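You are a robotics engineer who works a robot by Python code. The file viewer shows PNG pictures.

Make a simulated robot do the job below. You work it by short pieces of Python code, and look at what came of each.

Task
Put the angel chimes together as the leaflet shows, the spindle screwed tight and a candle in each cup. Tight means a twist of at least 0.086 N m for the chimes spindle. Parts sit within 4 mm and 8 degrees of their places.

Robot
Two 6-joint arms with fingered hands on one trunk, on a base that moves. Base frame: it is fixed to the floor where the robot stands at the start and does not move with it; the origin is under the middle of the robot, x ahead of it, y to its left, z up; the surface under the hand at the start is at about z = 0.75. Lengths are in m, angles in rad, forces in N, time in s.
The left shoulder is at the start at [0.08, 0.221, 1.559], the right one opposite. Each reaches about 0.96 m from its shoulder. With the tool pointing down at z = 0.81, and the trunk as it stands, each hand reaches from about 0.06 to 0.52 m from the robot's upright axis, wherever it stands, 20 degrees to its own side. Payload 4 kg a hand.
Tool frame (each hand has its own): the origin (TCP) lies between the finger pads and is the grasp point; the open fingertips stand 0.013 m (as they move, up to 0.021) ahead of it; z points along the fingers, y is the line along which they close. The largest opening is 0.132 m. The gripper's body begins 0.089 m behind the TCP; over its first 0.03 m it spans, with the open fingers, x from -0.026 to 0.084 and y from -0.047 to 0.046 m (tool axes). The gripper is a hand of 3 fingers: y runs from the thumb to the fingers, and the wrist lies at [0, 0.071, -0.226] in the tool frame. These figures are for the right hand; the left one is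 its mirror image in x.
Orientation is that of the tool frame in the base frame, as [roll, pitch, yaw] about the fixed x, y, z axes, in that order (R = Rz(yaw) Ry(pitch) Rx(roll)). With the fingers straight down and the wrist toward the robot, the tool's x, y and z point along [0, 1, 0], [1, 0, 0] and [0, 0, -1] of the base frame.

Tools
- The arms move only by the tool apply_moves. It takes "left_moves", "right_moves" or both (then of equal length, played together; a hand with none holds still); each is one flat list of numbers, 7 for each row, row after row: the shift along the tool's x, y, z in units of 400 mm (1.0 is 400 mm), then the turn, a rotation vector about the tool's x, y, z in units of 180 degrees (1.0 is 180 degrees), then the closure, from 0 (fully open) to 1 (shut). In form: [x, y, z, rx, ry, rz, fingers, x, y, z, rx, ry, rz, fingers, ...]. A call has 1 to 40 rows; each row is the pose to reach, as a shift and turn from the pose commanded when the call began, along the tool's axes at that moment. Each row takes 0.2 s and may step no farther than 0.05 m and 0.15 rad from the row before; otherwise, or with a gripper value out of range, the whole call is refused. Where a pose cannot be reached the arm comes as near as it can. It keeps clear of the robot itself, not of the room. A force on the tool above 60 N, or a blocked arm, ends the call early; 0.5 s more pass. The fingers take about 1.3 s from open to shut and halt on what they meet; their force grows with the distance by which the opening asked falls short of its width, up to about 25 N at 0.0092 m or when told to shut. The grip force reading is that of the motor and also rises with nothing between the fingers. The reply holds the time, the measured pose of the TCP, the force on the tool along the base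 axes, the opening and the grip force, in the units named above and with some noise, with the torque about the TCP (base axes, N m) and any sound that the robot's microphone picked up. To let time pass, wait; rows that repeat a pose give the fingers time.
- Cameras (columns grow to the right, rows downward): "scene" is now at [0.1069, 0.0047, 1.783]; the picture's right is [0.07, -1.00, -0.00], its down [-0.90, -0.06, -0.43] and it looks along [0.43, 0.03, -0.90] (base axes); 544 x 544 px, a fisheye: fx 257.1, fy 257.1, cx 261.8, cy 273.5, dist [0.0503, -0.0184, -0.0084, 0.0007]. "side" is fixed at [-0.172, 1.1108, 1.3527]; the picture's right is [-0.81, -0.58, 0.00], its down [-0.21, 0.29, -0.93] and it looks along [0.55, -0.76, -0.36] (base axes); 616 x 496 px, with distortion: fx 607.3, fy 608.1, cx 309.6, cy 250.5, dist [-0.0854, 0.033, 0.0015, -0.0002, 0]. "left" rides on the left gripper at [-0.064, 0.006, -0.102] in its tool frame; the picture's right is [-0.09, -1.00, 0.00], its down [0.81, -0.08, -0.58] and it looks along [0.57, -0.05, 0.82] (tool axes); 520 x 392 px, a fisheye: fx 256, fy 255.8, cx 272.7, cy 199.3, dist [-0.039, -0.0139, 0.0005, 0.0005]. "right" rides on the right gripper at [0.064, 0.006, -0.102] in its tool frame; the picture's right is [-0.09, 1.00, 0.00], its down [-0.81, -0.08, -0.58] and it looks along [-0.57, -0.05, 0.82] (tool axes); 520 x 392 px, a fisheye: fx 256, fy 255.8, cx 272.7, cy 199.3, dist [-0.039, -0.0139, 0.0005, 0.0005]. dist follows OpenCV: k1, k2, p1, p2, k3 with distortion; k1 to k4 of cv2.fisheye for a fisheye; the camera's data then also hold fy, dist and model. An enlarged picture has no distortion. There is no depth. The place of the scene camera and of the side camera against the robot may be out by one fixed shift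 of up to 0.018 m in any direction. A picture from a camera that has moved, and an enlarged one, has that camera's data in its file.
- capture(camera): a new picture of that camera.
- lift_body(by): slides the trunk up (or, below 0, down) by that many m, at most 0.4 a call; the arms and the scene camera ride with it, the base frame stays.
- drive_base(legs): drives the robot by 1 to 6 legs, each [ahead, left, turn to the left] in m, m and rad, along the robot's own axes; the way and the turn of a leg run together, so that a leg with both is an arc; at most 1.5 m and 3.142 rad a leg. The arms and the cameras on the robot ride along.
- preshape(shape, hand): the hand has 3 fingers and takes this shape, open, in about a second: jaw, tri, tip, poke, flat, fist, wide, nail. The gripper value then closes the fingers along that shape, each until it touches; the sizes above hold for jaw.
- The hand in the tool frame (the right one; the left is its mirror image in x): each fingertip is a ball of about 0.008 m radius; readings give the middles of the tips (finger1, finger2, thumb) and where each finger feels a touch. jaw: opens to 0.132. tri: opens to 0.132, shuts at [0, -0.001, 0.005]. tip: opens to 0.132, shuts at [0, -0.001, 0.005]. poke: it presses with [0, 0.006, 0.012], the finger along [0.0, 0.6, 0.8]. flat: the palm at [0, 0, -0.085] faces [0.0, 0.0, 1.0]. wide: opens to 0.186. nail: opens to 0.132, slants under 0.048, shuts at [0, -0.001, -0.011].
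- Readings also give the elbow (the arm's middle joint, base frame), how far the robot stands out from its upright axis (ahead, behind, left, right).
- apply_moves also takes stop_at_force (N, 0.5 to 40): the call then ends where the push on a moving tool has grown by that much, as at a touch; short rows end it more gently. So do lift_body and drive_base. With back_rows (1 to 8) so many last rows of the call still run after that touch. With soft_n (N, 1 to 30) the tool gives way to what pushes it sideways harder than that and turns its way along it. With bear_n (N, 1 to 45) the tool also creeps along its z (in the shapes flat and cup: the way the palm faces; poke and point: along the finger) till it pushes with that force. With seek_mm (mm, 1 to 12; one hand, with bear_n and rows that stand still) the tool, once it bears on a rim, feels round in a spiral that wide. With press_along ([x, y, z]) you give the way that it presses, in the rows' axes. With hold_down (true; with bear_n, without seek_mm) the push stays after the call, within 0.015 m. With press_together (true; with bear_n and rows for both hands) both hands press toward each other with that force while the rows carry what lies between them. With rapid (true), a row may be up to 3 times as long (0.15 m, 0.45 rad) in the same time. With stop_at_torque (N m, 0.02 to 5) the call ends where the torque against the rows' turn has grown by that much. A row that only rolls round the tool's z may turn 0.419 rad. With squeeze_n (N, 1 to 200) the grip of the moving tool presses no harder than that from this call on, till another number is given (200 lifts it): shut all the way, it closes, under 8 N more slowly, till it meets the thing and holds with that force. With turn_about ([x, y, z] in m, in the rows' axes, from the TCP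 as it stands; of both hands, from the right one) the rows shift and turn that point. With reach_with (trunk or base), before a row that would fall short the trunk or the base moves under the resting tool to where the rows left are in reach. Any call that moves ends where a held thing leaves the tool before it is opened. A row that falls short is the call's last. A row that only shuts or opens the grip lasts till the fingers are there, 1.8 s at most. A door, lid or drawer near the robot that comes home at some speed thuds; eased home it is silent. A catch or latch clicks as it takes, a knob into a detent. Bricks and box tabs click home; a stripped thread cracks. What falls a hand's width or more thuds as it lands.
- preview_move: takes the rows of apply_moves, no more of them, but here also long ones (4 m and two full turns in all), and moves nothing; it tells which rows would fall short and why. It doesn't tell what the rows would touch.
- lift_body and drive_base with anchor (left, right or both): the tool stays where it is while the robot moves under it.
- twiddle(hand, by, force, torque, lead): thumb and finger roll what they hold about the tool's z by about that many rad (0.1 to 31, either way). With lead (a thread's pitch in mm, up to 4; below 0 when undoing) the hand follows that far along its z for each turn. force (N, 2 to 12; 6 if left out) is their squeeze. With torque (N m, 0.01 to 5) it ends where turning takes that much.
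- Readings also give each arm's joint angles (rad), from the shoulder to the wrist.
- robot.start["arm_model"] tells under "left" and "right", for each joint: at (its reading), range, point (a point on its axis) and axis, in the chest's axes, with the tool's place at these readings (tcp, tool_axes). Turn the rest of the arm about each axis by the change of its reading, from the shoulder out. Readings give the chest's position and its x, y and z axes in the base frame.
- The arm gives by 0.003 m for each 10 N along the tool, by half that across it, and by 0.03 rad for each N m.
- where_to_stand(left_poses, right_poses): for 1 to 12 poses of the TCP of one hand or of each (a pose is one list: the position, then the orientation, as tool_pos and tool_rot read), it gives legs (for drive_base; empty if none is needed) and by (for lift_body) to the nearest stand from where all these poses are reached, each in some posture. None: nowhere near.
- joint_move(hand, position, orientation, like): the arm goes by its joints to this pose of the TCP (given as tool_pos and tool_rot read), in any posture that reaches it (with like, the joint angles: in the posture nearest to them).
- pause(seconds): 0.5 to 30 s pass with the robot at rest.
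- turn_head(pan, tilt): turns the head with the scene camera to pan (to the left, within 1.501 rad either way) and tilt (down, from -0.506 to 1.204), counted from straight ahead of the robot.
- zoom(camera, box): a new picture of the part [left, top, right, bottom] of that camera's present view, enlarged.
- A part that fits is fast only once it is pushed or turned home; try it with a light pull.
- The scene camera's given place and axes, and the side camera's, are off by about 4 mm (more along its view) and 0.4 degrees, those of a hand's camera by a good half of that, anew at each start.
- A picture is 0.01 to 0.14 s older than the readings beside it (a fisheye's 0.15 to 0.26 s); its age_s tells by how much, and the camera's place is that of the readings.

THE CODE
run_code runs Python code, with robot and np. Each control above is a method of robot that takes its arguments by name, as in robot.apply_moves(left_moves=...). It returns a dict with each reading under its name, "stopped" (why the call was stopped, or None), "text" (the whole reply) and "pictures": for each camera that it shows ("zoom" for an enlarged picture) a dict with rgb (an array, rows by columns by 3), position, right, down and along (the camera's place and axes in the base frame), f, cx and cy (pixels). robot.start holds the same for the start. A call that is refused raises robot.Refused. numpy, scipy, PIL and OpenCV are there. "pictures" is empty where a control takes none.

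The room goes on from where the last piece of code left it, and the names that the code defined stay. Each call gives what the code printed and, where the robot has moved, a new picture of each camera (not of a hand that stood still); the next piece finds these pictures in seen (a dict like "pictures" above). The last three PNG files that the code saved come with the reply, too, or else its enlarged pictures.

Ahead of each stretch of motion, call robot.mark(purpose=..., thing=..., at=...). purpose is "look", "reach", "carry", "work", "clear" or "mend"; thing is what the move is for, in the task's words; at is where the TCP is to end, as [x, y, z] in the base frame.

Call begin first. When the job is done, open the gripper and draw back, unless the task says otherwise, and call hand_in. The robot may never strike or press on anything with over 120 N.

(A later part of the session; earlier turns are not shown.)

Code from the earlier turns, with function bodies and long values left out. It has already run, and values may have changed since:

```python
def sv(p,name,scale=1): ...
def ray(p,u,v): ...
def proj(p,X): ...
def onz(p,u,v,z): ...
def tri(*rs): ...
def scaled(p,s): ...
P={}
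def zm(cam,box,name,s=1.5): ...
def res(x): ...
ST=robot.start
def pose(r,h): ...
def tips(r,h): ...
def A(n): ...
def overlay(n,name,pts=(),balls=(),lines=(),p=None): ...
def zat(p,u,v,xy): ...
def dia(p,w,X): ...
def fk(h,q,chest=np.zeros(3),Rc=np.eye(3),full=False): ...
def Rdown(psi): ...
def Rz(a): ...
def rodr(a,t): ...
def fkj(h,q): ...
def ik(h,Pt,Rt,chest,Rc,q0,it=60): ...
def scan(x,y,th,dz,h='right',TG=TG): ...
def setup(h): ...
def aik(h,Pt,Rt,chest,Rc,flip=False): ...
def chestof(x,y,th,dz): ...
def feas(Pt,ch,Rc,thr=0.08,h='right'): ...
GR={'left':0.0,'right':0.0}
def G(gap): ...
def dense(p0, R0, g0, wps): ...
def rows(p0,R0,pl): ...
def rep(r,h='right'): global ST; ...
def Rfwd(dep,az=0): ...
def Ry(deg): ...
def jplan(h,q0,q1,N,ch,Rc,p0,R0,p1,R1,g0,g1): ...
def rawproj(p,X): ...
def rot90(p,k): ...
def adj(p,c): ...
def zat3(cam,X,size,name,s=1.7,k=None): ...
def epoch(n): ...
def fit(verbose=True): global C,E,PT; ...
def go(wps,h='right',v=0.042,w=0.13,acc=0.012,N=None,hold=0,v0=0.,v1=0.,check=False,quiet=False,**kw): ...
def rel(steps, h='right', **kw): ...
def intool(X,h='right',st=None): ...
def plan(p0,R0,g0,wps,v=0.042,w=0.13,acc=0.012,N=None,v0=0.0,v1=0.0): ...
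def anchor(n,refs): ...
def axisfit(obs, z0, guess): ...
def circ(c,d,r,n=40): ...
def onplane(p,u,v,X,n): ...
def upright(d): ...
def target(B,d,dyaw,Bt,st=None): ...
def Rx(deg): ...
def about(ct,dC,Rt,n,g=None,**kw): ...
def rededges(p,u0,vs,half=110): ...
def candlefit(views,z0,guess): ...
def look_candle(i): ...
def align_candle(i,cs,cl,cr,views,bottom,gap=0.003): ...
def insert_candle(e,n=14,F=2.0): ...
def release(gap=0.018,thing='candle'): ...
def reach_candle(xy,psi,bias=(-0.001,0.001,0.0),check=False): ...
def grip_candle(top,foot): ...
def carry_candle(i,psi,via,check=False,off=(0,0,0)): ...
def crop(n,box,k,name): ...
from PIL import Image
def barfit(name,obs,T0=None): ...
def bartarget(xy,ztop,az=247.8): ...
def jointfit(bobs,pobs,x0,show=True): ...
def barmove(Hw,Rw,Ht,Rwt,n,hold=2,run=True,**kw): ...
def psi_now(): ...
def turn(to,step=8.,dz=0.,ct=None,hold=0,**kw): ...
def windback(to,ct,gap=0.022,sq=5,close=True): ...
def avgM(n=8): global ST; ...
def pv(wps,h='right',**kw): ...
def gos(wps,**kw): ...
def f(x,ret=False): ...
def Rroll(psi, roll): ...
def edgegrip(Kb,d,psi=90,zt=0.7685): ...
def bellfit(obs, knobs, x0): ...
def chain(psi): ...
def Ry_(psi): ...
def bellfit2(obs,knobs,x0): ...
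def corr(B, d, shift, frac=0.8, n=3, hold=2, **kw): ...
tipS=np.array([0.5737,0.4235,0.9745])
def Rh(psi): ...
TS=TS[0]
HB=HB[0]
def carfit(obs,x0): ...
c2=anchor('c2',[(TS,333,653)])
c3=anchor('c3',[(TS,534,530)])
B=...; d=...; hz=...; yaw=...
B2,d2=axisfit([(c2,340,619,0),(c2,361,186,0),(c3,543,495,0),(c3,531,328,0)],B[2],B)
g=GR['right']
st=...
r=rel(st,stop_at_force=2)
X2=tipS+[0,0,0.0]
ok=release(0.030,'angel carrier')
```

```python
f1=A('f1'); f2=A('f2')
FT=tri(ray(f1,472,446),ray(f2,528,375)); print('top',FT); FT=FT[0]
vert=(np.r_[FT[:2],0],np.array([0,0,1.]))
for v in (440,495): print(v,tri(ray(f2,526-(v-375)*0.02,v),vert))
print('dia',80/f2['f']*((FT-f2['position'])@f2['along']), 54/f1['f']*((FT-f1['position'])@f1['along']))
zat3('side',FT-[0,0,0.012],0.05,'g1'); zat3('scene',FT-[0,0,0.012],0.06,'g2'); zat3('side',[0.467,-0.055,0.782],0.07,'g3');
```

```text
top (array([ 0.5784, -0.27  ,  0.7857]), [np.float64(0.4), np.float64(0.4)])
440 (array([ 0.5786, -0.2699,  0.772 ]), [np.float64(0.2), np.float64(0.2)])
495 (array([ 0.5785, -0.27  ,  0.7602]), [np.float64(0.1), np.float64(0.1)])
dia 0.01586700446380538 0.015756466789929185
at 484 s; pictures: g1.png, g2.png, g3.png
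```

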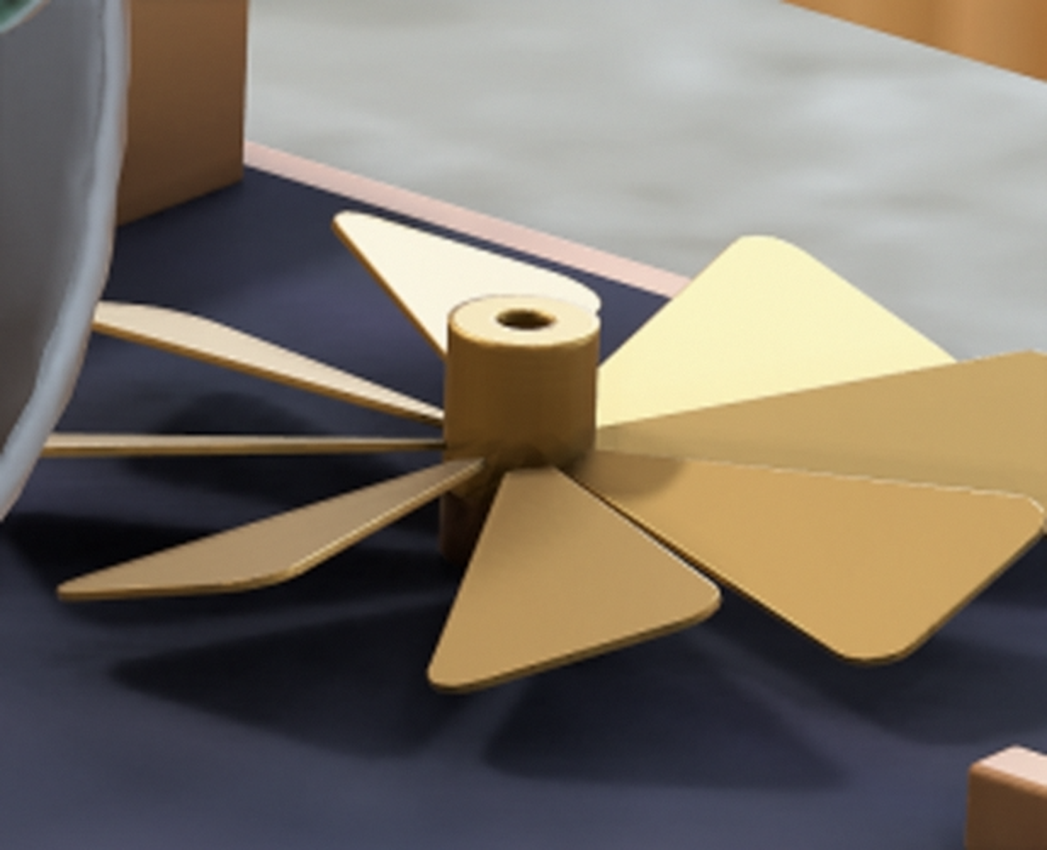

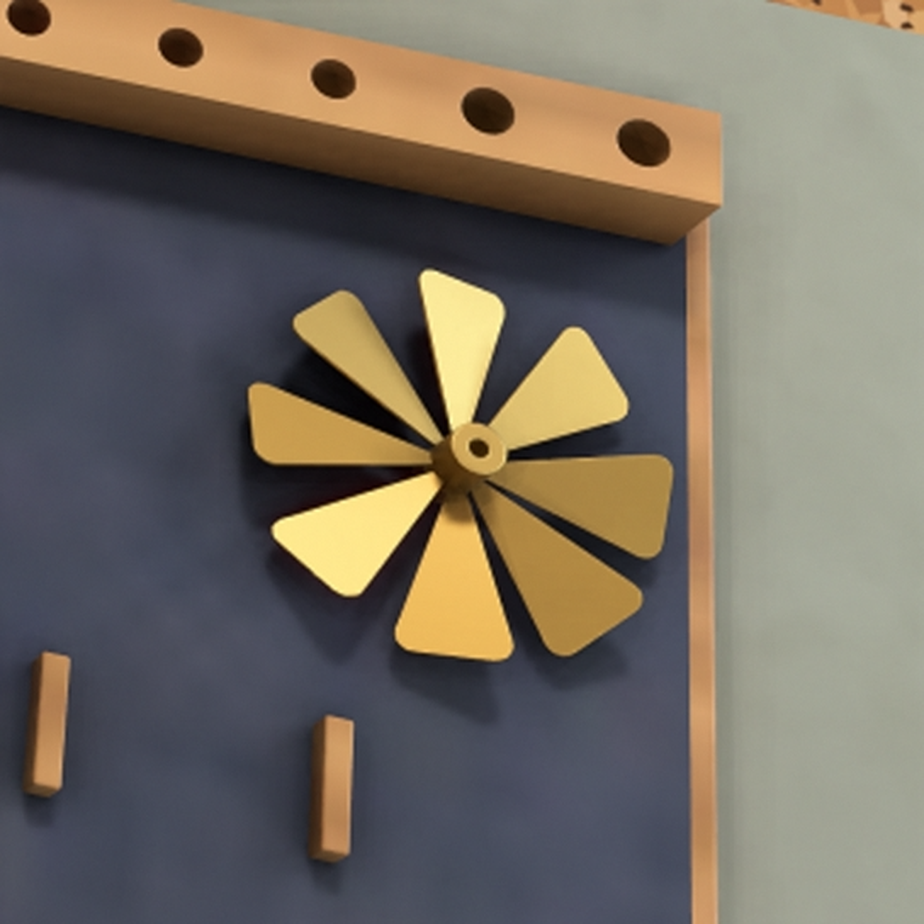

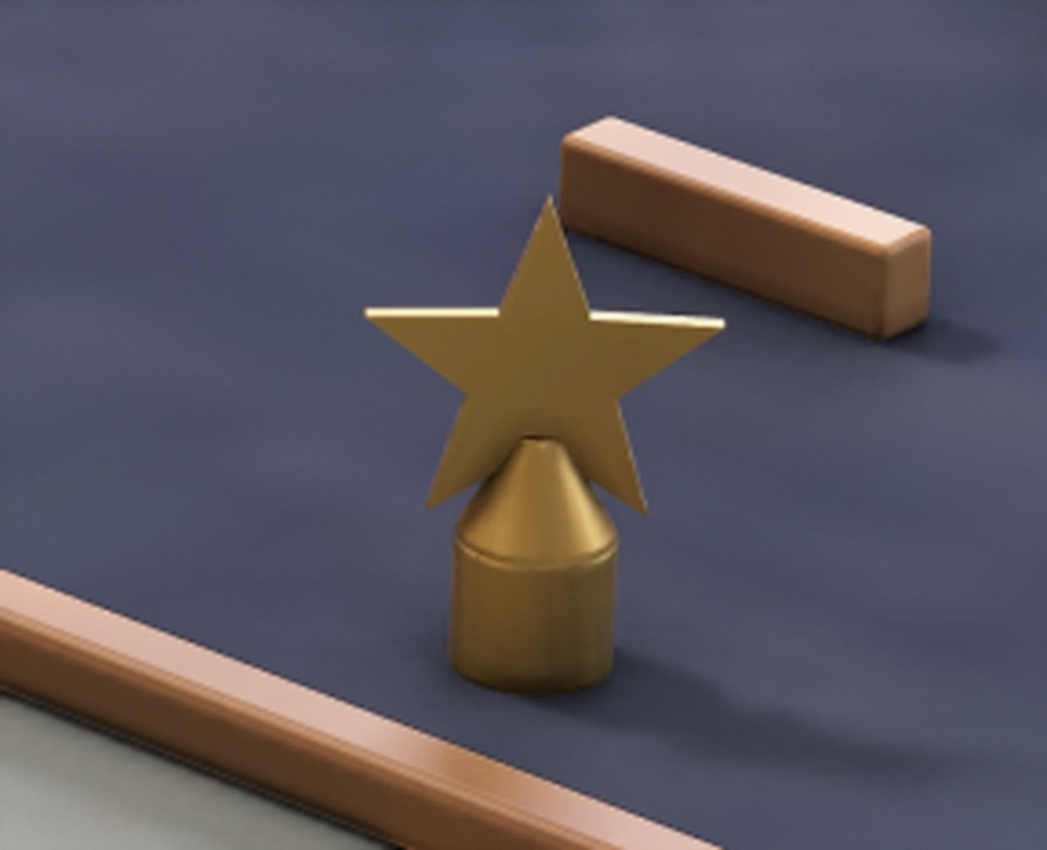

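```python
def zbox(cam,box,name,k=0,s=1.7):
    p=robot.zoom(camera=cam,box=[float(b) for b in box])['pictures']['zoom']; a=np.rot90(p['rgb'],k); Image.fromarray(np.ascontiguousarray(a)).resize((int(a.shape[1]*s),int(a.shape[0]*s)),Image.BICUBIC).save(name+'.png')
zbox('side',[85,325,130,370],'g1'); zbox('side',[192,235,230,273],'g2')
raw=robot.capture(camera='left')['pictures']['left']; Image.fromarray(raw['rgb']).resize((1040,784),Image.BICUBIC).save('g3.png')
```

```text
at 484 s; pictures: g1.png, g2.png, g3.png
```

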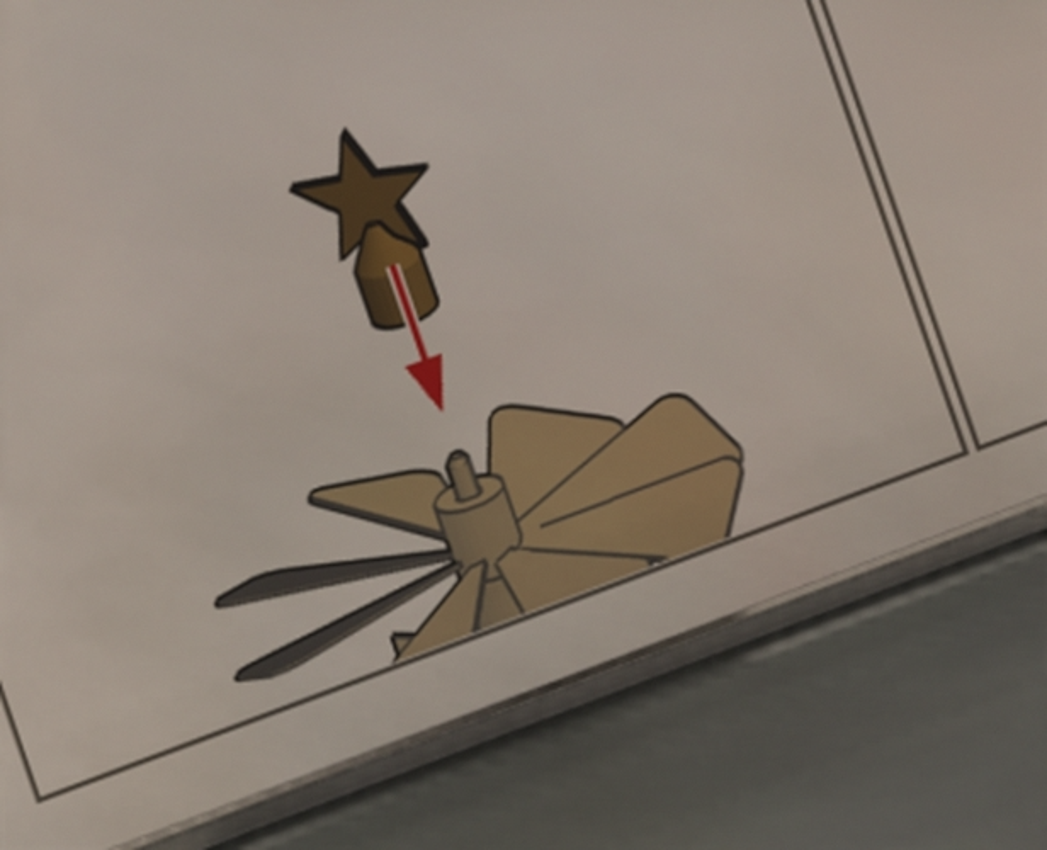

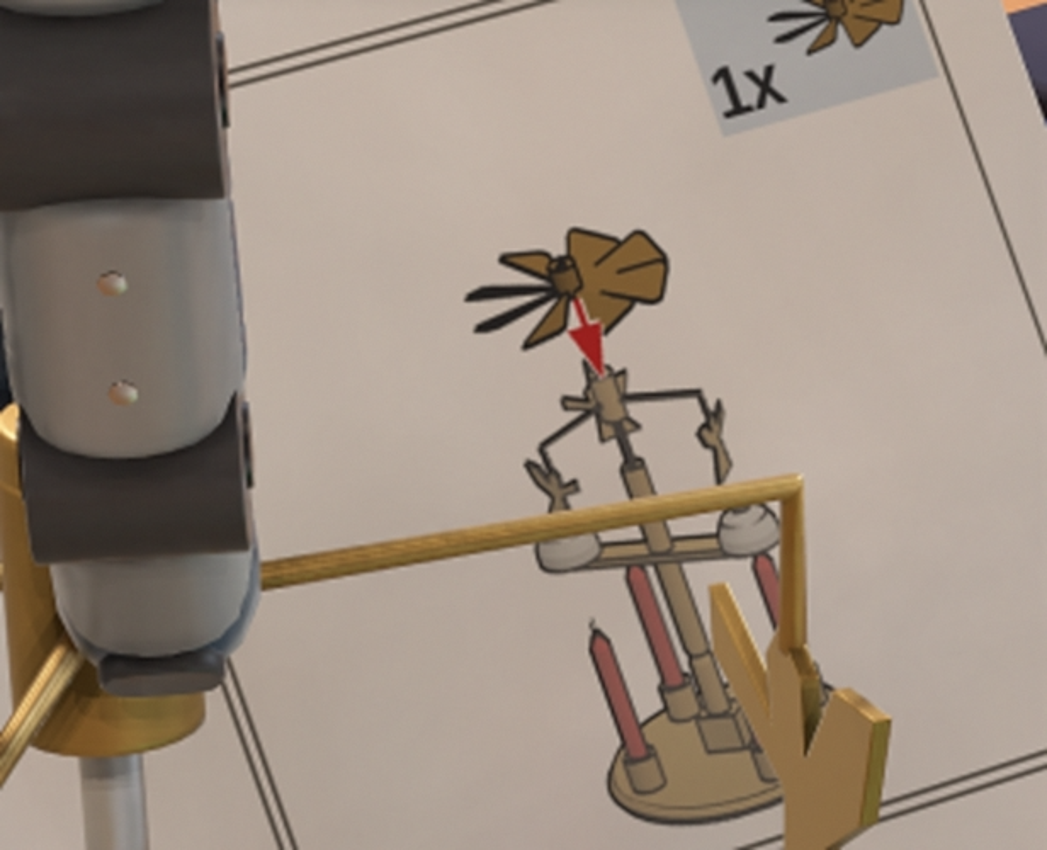

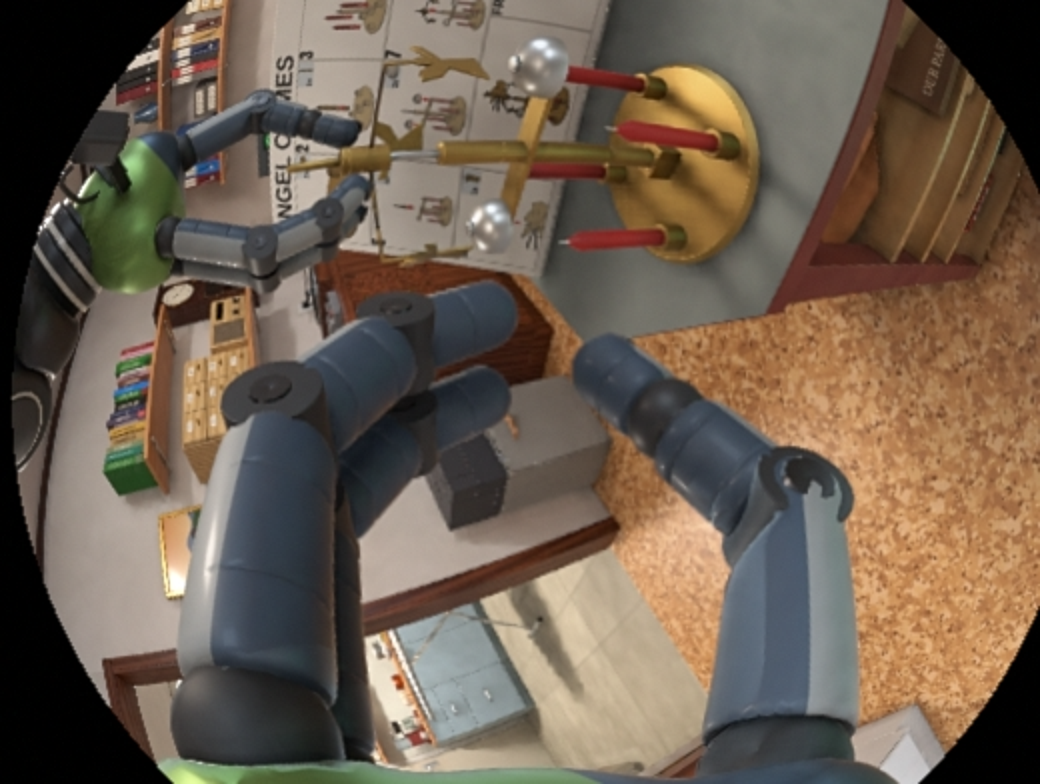

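```python
cs=[tri(ray(f1,*a),ray(f2,*b)) for a,b in (((266,528),(481,568)),((345,593),(630,523)),((390,643),(711,554)),((504,654),(802,475)),((556,652),(829,484)),((634,597),(815,395)))]
for X_,e in cs: print(np.round(X_,4),e,'r',round(np.linalg.norm((X_-FT)[:2])*1000,1),'az',round(np.degrees(np.arctan2(*(X_-FT)[1::-1]))%360,1))
for i in (0,2,4):
    a,b=cs[i][0],cs[i+1][0]; m=(a+b)/2; print('mid z',m[2].round(4),'az',(np.degrees(np.arctan2(*(m-FT)[1::-1]))%360).round(1),'w',np.linalg.norm(a-b).round(4),'pitch',np.degrees(np.arcsin((b-a)[2]/np.linalg.norm(a-b))).round(1))
zat3('left',np.array([0.5735,0.4235,0.975]),0.045,'c1');
```

```text
[ 0.556  -0.2149  0.7674] [np.float64(0.9), np.float64(0.9)] r 59.5 az 112.1
[ 0.5336 -0.2313  0.7767] [np.float64(0.2), np.float64(0.2)] r 59.2 az 139.1
[ 0.523  -0.2462  0.7679] [np.float64(0.8), np.float64(0.8)] r 60.3 az 156.7
[ 0.519  -0.2743  0.7764] [np.float64(0.6), np.float64(0.6)] r 59.6 az 184.1
[ 0.5234 -0.2942  0.7674] [np.float64(0.2), np.float64(0.2)] r 60.0 az 203.7
[ 0.5381 -0.3144  0.7769] [np.float64(0.1), np.float64(0.1)] r 59.9 az 227.7
mid z 0.772 az 125.6 w 0.0292 pitch 18.6
mid z 0.7721 az 170.3 w 0.0297 pitch 16.7
mid z 0.7721 az 215.7 w 0.0267 pitch 20.8
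at 484 s; pictures: c1.png
```

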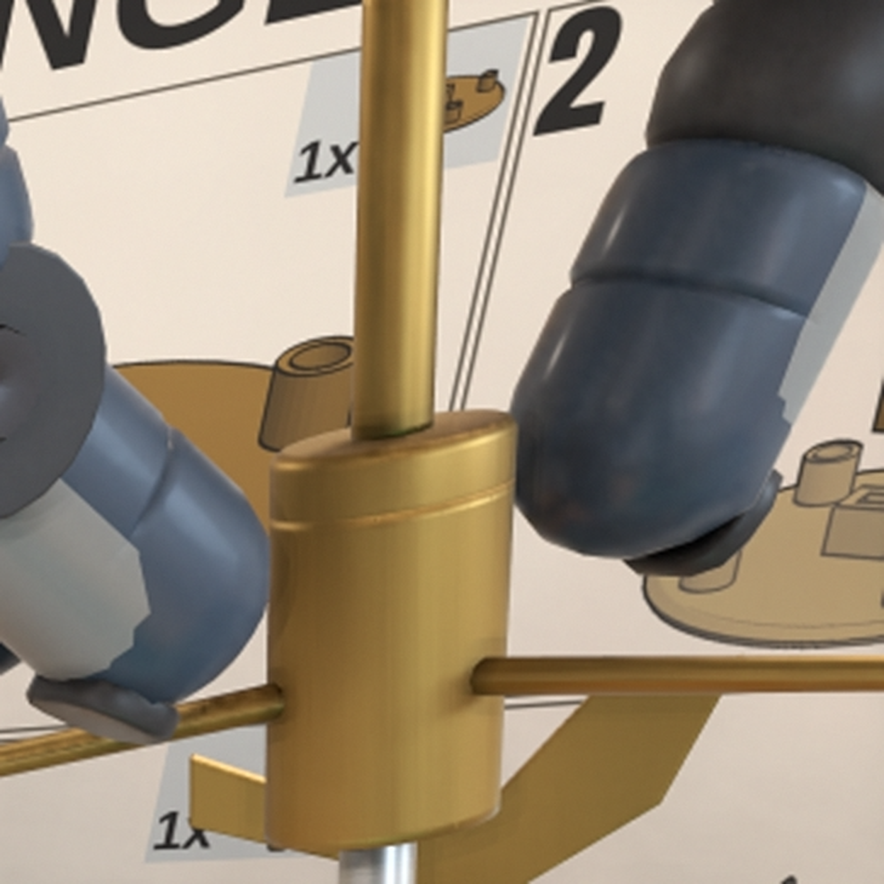

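```python
p0,R0=pose(ST,'right'); g=G(0.030); Rs=Rroll(90,-3)
Fr=FT+[0.002,0,0]; ph=np.r_[Fr[:2],0.806]-Rdown(90)@np.array([0.0055,0.0005,0])
wps=[(p0+[0,0,0.056],R0,g,0.012),(np.array([0.565,0.28,1.025]),Rdown(133),g,0.05),(np.array([0.575,-0.08,0.92]),Rroll(102,-2),g,0.07),(ph+[0,0.004,0.045],Rs,g,0.03),(ph,Rs,g)]
robot.mark(purpose='reach',thing='fan',at=[float(ph[0]),float(ph[1]),0.788])
r=gos(wps,v0=(0.035,0.014),v1=(0.025,0.012),hold=2)
zat3('right',Fr-[0,0,0.01],0.14,'s1'); zat3('right',Fr-[0,0,0.004],0.06,'s2'); zat3('left',[0.574,0.4235,0.96],0.17,'b2');
```

```text
every row is in reach
t=490.6 stop=None right p=[ 0.5846 -0.2701  0.8031] psi=89.9 z=[ 0.0011  0.0556 -0.9985] F=[-0.1, 0.1, -0.2] M=[-0.02, -0.01, 0.01] gap=0.0286 gf=0.2 q=[0.476, 0.237, 0.0, 1.141, -0.63, -1.14, -1.836]
   | left_mean force: [0.02, 0.09, 0.01] | right_mean force: [0.14, 0.25, -0.18] | right joints allow a turn about the tool's z of: [1.745, -0.873]
at 491 s; pictures: scene, right, side, s1.png, s2.png, b2.png
```

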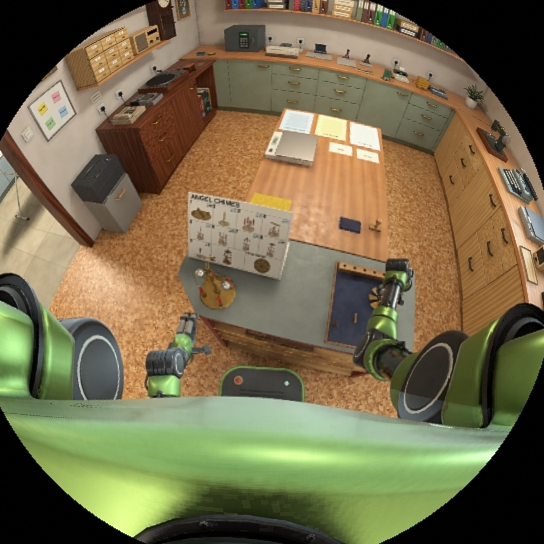

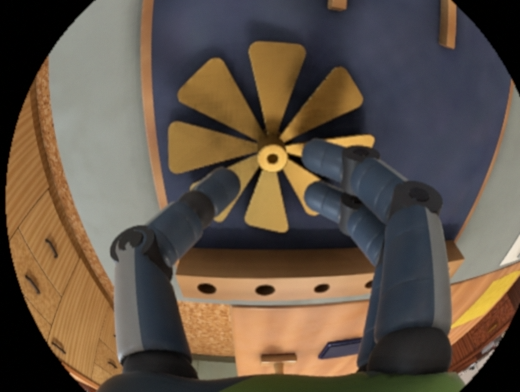

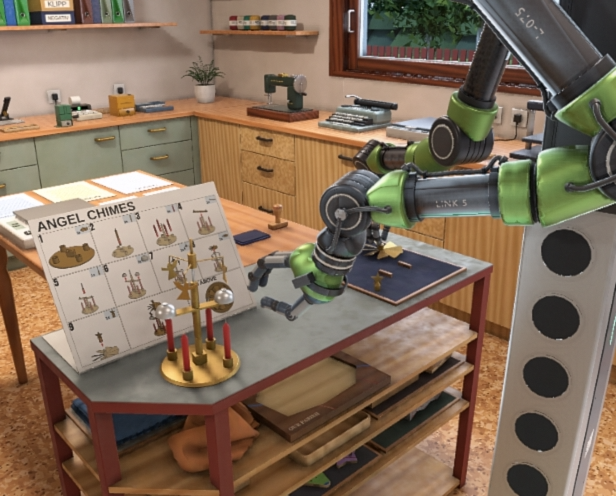

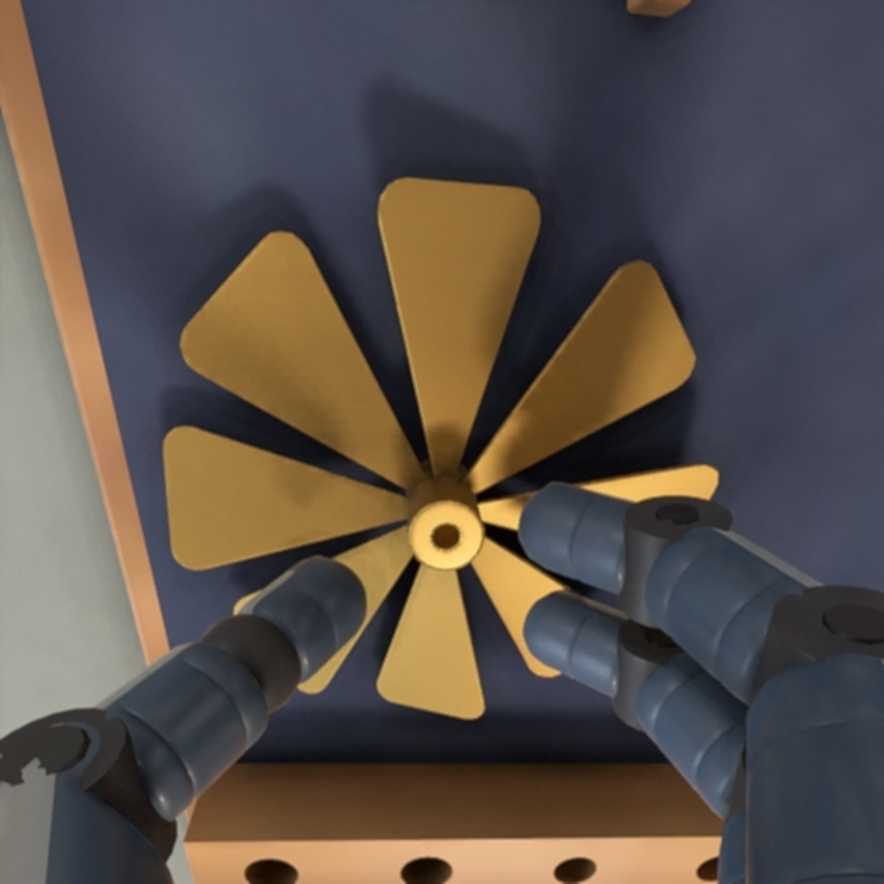

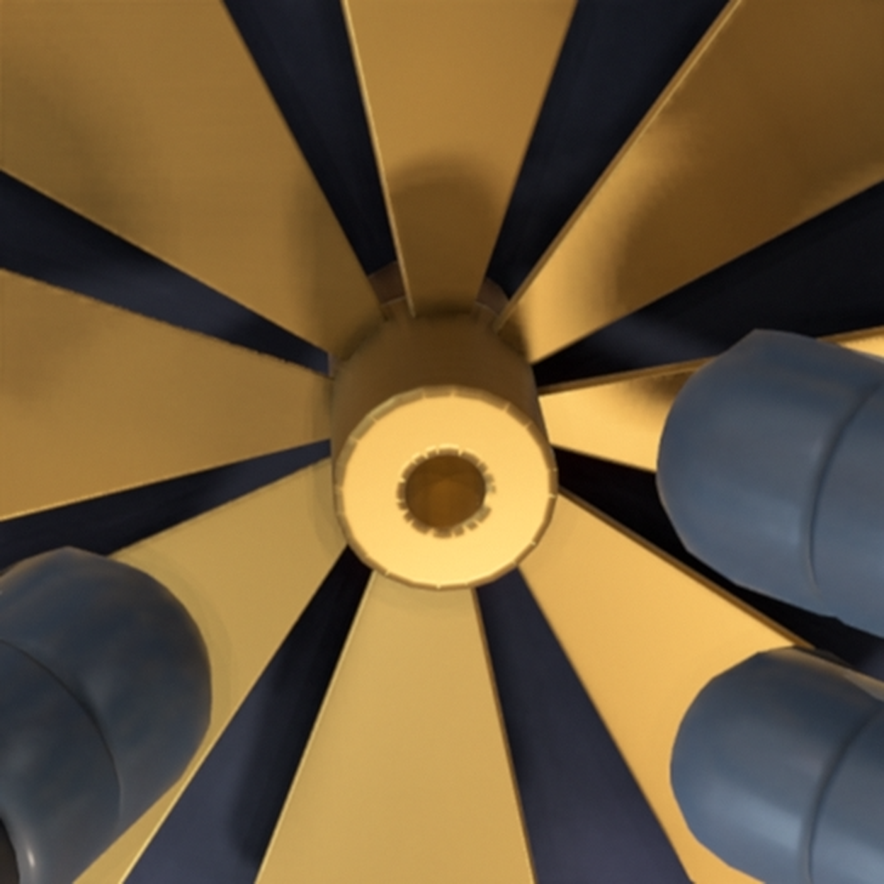

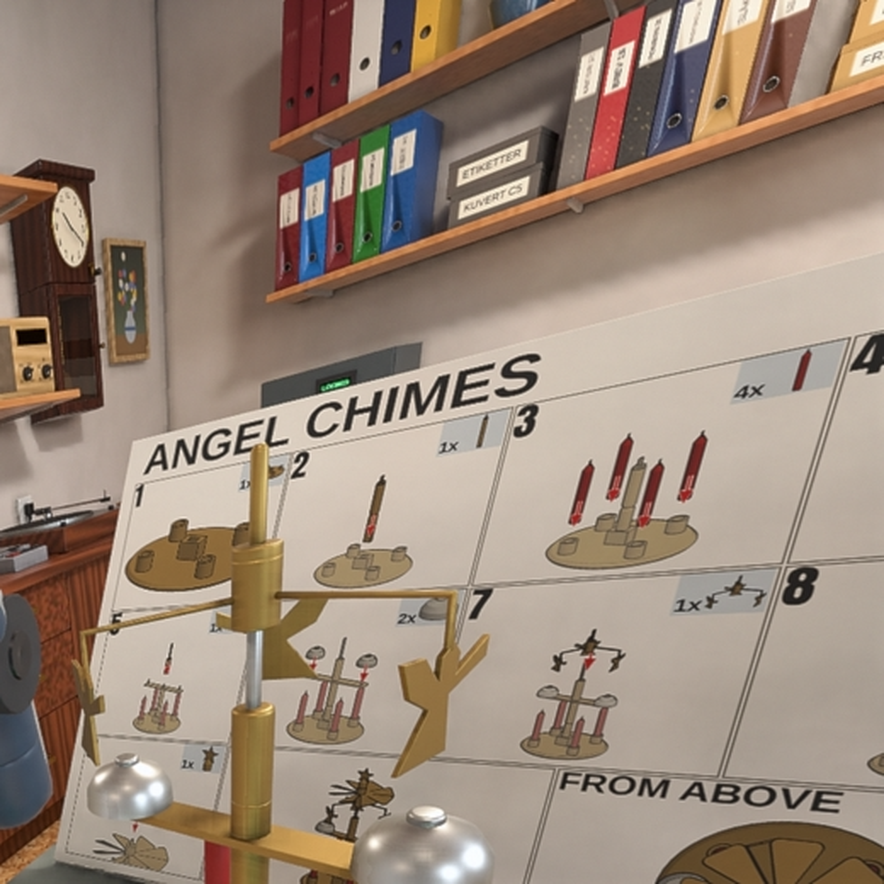

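```python
s1=A('s1'); s2=A('s2'); P['n0']=P['s1']; P['n1']=P['s2']
cn=[(386,184),(533,192),(647,264),(694,366),(181,349),(286,232),(172,431),(184,567),(381,696),(479,717)]
for zh in (0.783,0.785,0.787):
    H=onz(s2,446,490,zh)
    hi=[onz(s1,u,v,zh-0.0137+0.0052) for u,v in ((386,184),(647,264),(181,349),(184,567),(479,717))]; lo=[onz(s1,u,v,zh-0.0137-0.0052) for u,v in ((533,192),(694,366),(286,232),(172,431),(381,696))]
    print(zh,np.round(H,4),np.round(intool(H)*1000,1),'dia',round(223/s2['f']*((H-s2['position'])@s2['along'])*1000,2),'hole',round(80/s2['f']*((H-s2['position'])@s2['along'])*1000,2))
    print('  hi',[(round(np.linalg.norm((E-H)[:2])*1000,1),round(np.degrees(np.arctan2(*(E-H)[1::-1]))%45,1)) for E in hi],'\n  lo',[(round(np.linalg.norm((E-H)[:2])*1000,1),round(np.degrees(np.arctan2(*(E-H)[1::-1]))%45,1)) for E in lo])
```

```text
0.783 [ 0.5815 -0.27    0.783 ] [ 3.1 -1.  20.1] dia 16.11 hole 5.78
  hi [(np.float64(61.7), np.float64(3.4)), (np.float64(61.5), np.float64(2.4)), (np.float64(61.0), np.float64(3.4)), (np.float64(60.4), np.float64(4.0)), (np.float64(60.6), np.float64(3.5))] 
  lo [(np.float64(62.3), np.float64(23.5)), (np.float64(61.8), np.float64(22.7)), (np.float64(61.0), np.float64(22.5)), (np.float64(61.0), np.float64(22.6)), (np.float64(62.2), np.float64(22.6))]
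0.785 [ 0.5805 -0.27    0.785 ] [ 4.1 -0.9 18.1] dia 15.85 hole 5.68
  hi [(np.float64(60.7), np.float64(3.4)), (np.float64(60.5), np.float64(2.3)), (np.float64(60.0), np.float64(3.4)), (np.float64(59.5), np.float64(4.0)), (np.float64(59.7), np.float64(3.5))] 
  lo [(np.float64(61.3), np.float64(23.4)), (np.float64(60.9), np.float64(22.6)), (np.float64(60.0), np.float64(22.6)), (np.float64(60.1), np.float64(22.7)), (np.float64(61.4), np.float64(22.7))]
0.787 [ 0.5796 -0.27    0.787 ] [ 5.1 -0.8 16.1] dia 15.58 hole 5.59
  hi [(np.float64(59.7), np.float64(3.4)), (np.float64(59.6), np.float64(2.3)), (np.float64(59.0), np.float64(3.5)), (np.float64(58.5), np.float64(4.1)), (np.float64(58.8), np.float64(3.5))] 
  lo [(np.float64(60.3), np.float64(23.4)), (np.float64(59.9), np.float64(22.5)), (np.float64(59.0), np.float64(22.6)), (np.float64(59.2), np.float64(22.9)), (np.float64(60.7), np.float64(22.7))]
at 491 s; pictures: none, as the robot has not moved
```

```python
zs=[(0.003,.3,0.027),(0.006,.6,0.024),(0.009,1,0.0225),(0.011,1,0.0225),(0.0125,1,0.0225),(0.014,1,0.0225),(0.015,1,0.0225),(0.016,1,0.0225),(0.017,1,0.0225),(0.018,1,0.0225)]
r=rel([(0.0012*t,-0.0007*t,-z,0,G(gp)) for z,t,gp in zs],stop_at_force=1.8)
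print(r.get('right_touch'),r['right_fingertips'],tips(r,'right'))
zat3('right',Fr-[0,0,0.01],0.14,'s1'); zat3('right',Fr-[0,0,0.004],0.06,'s2');
```

```text
t=493.8 stop=stopped in row 10 (right hand): the force on the tool changed by as much as was asked; the commanded pose now lies on the row's line, as far along as the tool got right p=[ 0.5875 -0.2713  0.7859] psi=89.9 z=[ 0.0011  0.0556 -0.9985] F=[1.5, -0.9, 2.5] M=[-0.03, 0.02, 0.03] gap=0.0212 gf=0.1 q=[0.475, 0.265, 0.0, 1.049, -0.649, -1.089, -1.792]
   | right_touch: [[0.0097, 0.018, 0.0162], -, [-0.004, -0.0224, 0.0149]] | right joints allow a turn about the tool's z of: [1.222, -0.873] | stopped in row 10 (right hand): the force on the tool changed by as much as was asked; the commanded pose now lies on the row's line, as far along as the tool got
[[0.0097, 0.018, 0.0162], None, [-0.004, -0.0224, 0.0149]] [[0.0115, 0.0188, 0.0054], [-0.0116, 0.0188, 0.0048], [-0.0003, -0.0202, 0.0055]] [[ 0.576  -0.2522  0.7815]
 [ 0.5991 -0.2523  0.7822]
 [ 0.5878 -0.2912  0.7793]]
at 494 s; pictures: scene, right, side, s1.png, s2.png
```

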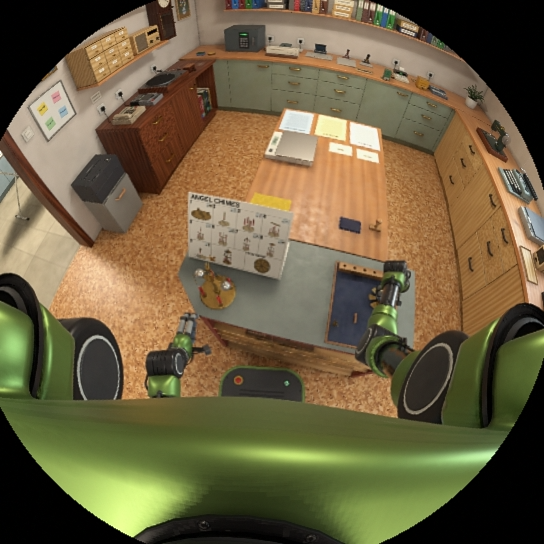

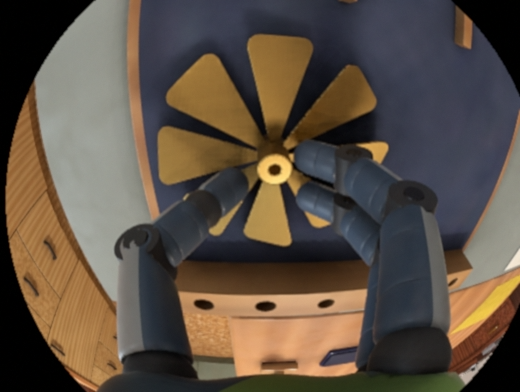

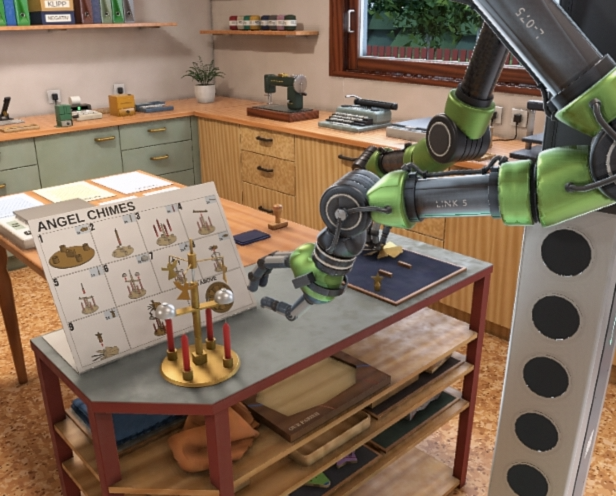

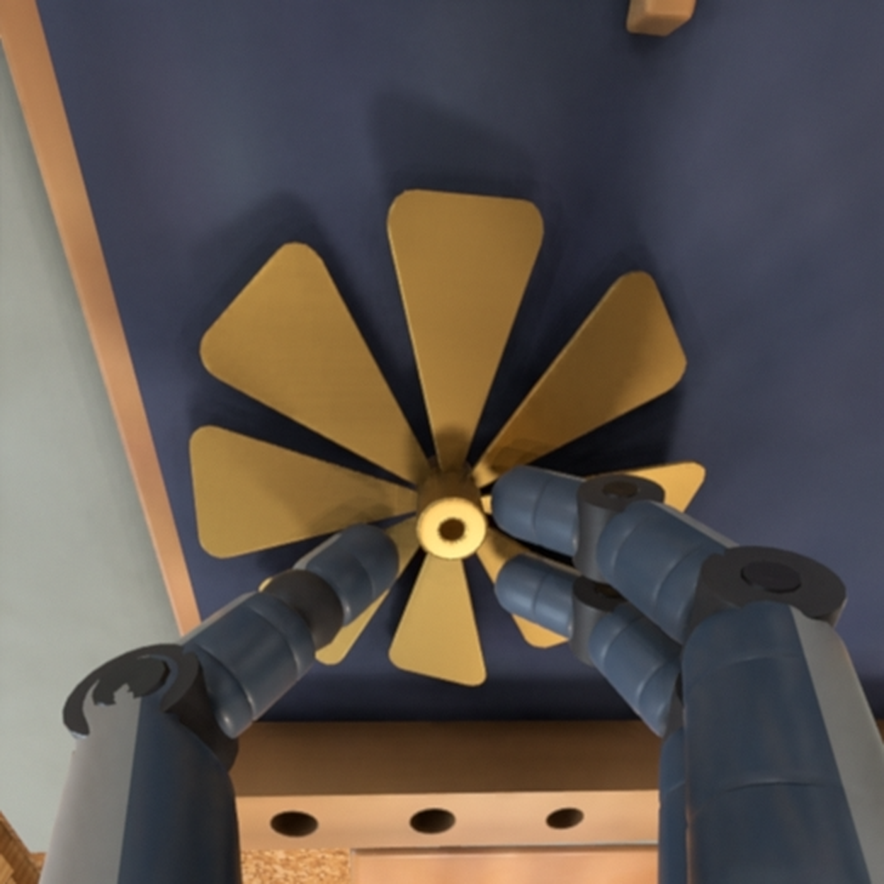

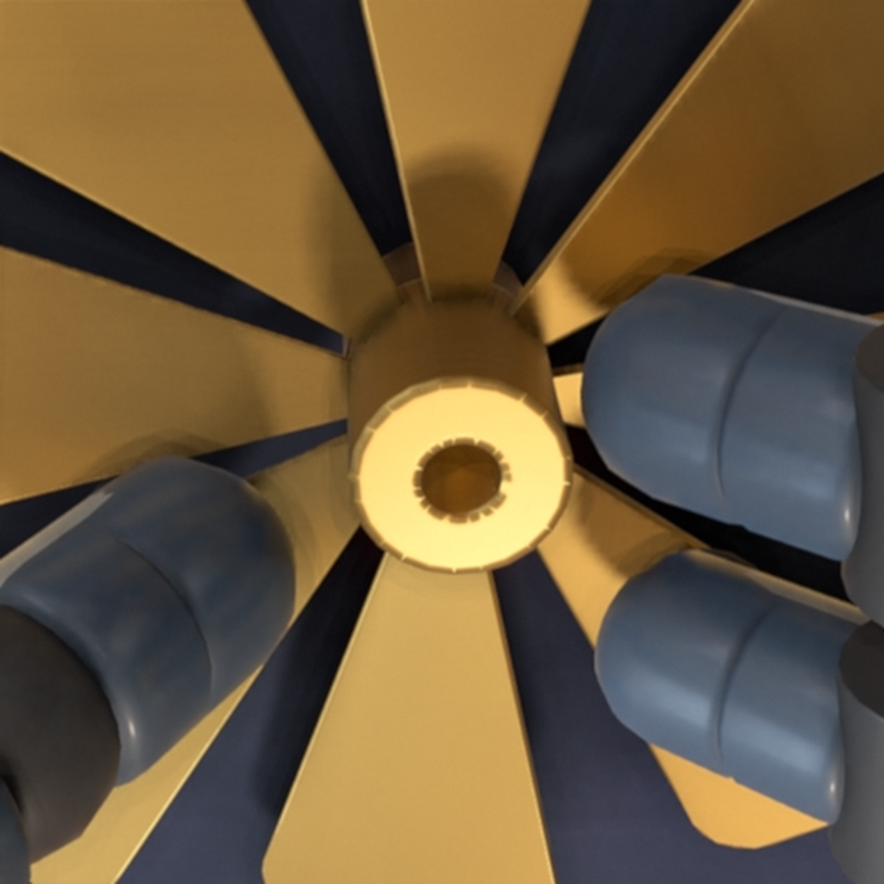

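```python
s2=A('s2')
for zh in (0.782,0.7835,0.785):
    H=onz(s2,462,478,zh); print(zh,np.round(intool(H)*1000,1),'dia',round(221/s2['f']*((H-s2['position'])@s2['along'])*1000,2))
r=rel([(0,0,0,0,G(0.002))]*3,squeeze_n=5)
print(r.get('right_touch'),r['right_fingertips'],tips(r,'right'))
zat3('right',Fr-[0,0,0.01],0.14,'s1'); zat3('right',Fr-[0,0,0.004],0.06,'s2');
```

```text
0.782 [5.9 2.3 4. ] dia 16.2
0.7835 [6.8 2.3 2.5] dia 15.97
0.785 [7.6 2.4 1. ] dia 15.74
t=495.0 stop=None right p=[ 0.5872 -0.2708  0.7858] psi=89.9 z=[ 0.0011  0.0556 -0.9985] F=[0.6, -0.5, 0.4] M=[-0.02, 0.0, 0.01] gap=0.0076 gf=5.0 q=[0.475, 0.264, 0.0, 1.052, -0.648, -1.091, -1.792]
   | left_mean force: [0.13, -0.13, 0.11] | right_mean force: [0.26, -0.51, 2.62] | right_touch: [[0.0096, 0.0107, 0.009], [-0.0158, 0.0051, 0.0137], [-0.0002, -0.0099, 0.0098]] | right joints allow a turn about the tool's z of: [1.222, -0.873]
[[0.0096, 0.0107, 0.009], [-0.0158, 0.0051, 0.0137], [-0.0002, -0.0099, 0.0098]] [[0.0125, 0.0153, 0.0052], [-0.0128, 0.0062, 0.0054], [0.0001, -0.0125, 0.004]] [[ 0.5747 -0.2552  0.7814]
 [ 0.6    -0.2643  0.7808]
 [ 0.5871 -0.2831  0.7811]]
at 495 s; pictures: scene, right, side, s1.png, s2.png
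```

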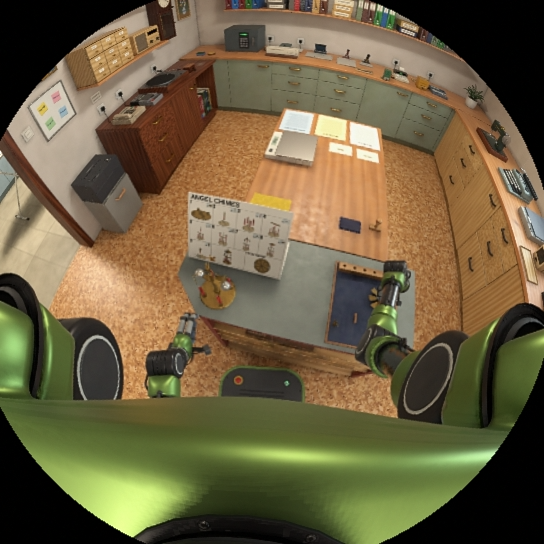

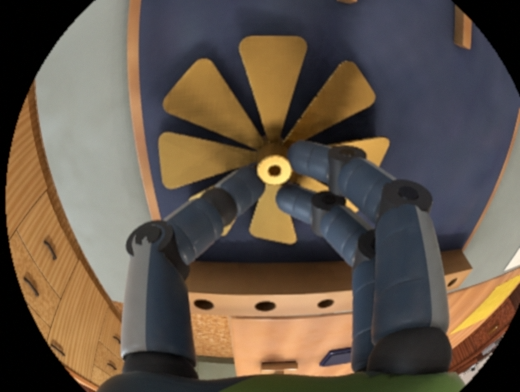

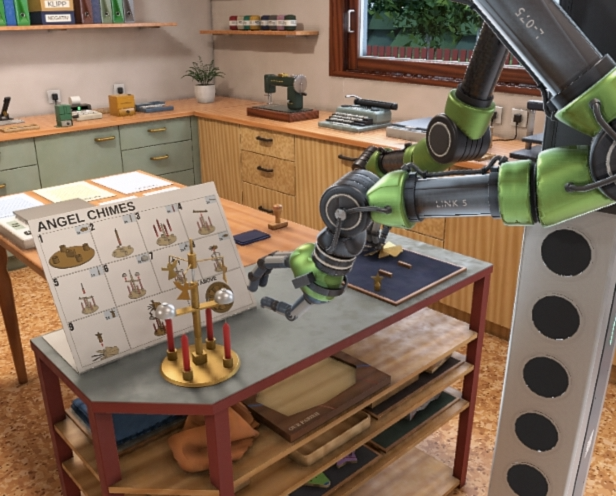

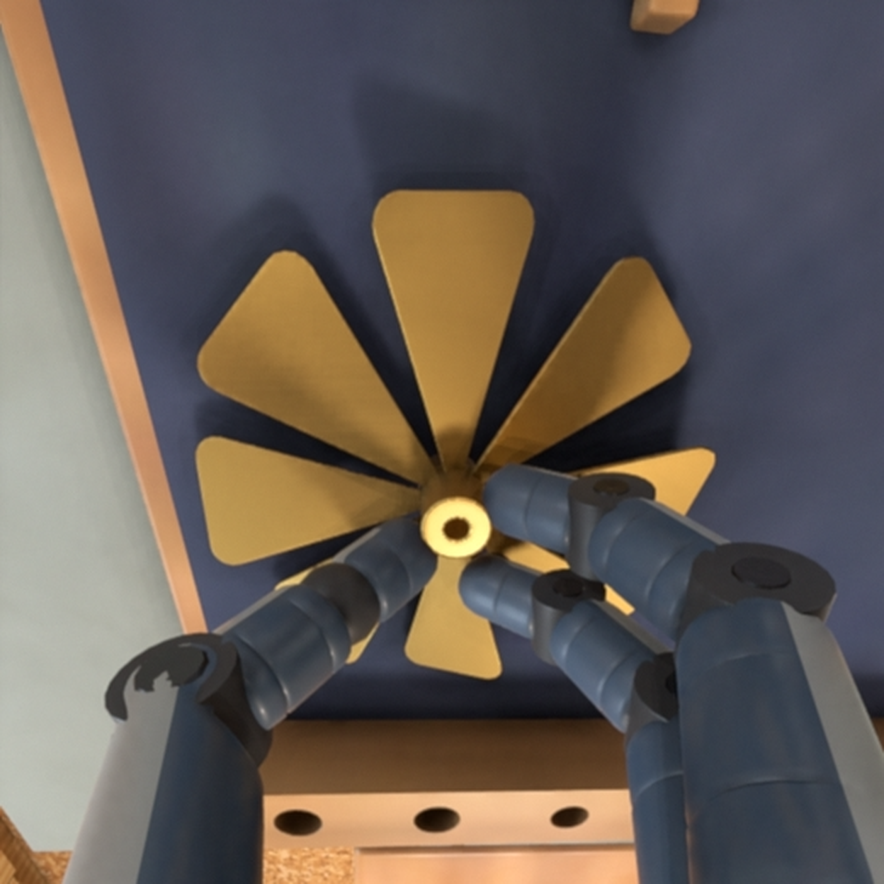

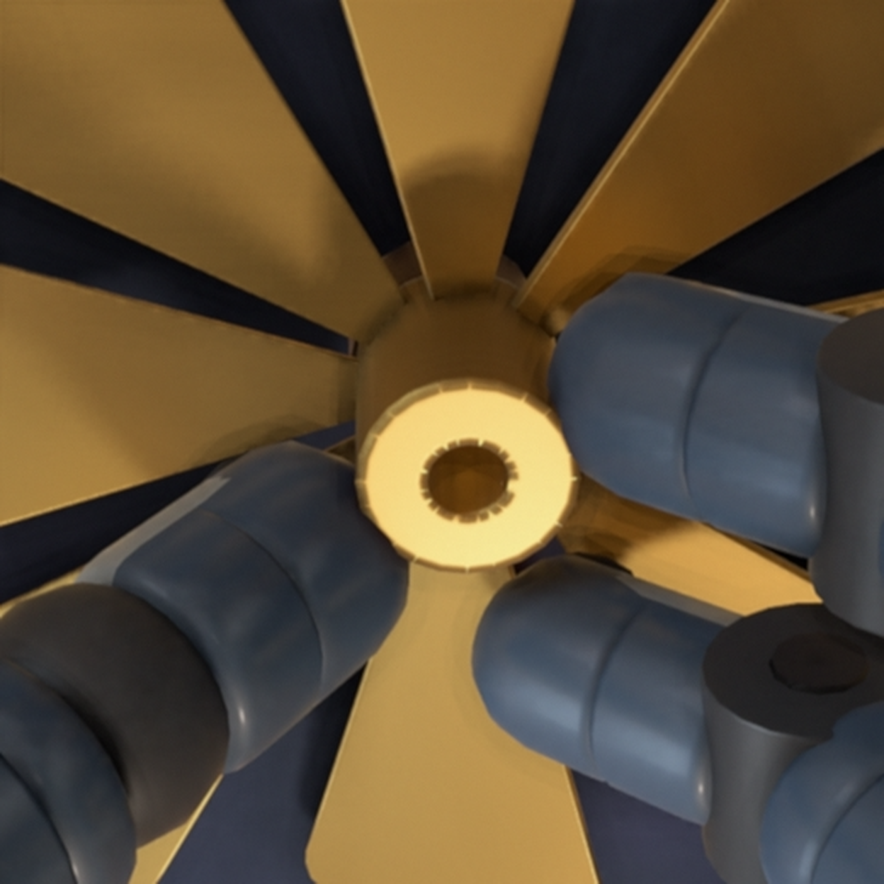

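```python
p0,R0=pose(ST,'right'); g=GR['right']; P['n2']=P['s1']; P['n3']=P['s2']
Xa=R0.T@(Fr-[0,0,0.01]-p0); Xb=R0.T@(Fr-[0,0,0.004]-p0)
robot.mark(purpose='carry',thing='fan',at=[float(tipS[0]),float(tipS[1]),0.998])
r=rel([(0,0,0.001,0,g),(0,0,0.003,0,g),(0,0,0.005,0,g),(0,0,0.007,0,g),(0,0,0.007,0,g),(0,0,0.007,0,g)])
print(r.get('right_touch'),r['right_fingertips'])
p,R=pose(ST,'right'); zat3('right',p+R@Xa,0.14,'s1'); zat3('right',p+R@Xb,0.06,'s2');
```

```text
t=496.4 stop=None right p=[ 0.5855 -0.2715  0.7917] psi=89.9 z=[ 0.0011  0.0556 -0.9985] F=[1.0, -0.9, -1.2] M=[-0.03, 0.01, 0.0] gap=0.0084 gf=5.2 q=[0.475, 0.253, 0.0, 1.087, -0.641, -1.108, -1.808]
   | left_mean force: [0.5, -0.1, -0.05] | right_mean force: [1.16, -1.01, -1.12] | right_touch: [[0.01, 0.0096, 0.0053], -, [0.0024, -0.0068, 0.0076]] | right joints allow a turn about the tool's z of: [1.396, -0.873]
[[0.01, 0.0096, 0.0053], None, [0.0024, -0.0068, 0.0076]] [[0.0125, 0.0153, 0.0052], [-0.0115, 0.0055, 0.0032], [0.0, -0.0114, 0.0031]]
at 496 s; pictures: scene, right, side, s1.png, s2.png
```

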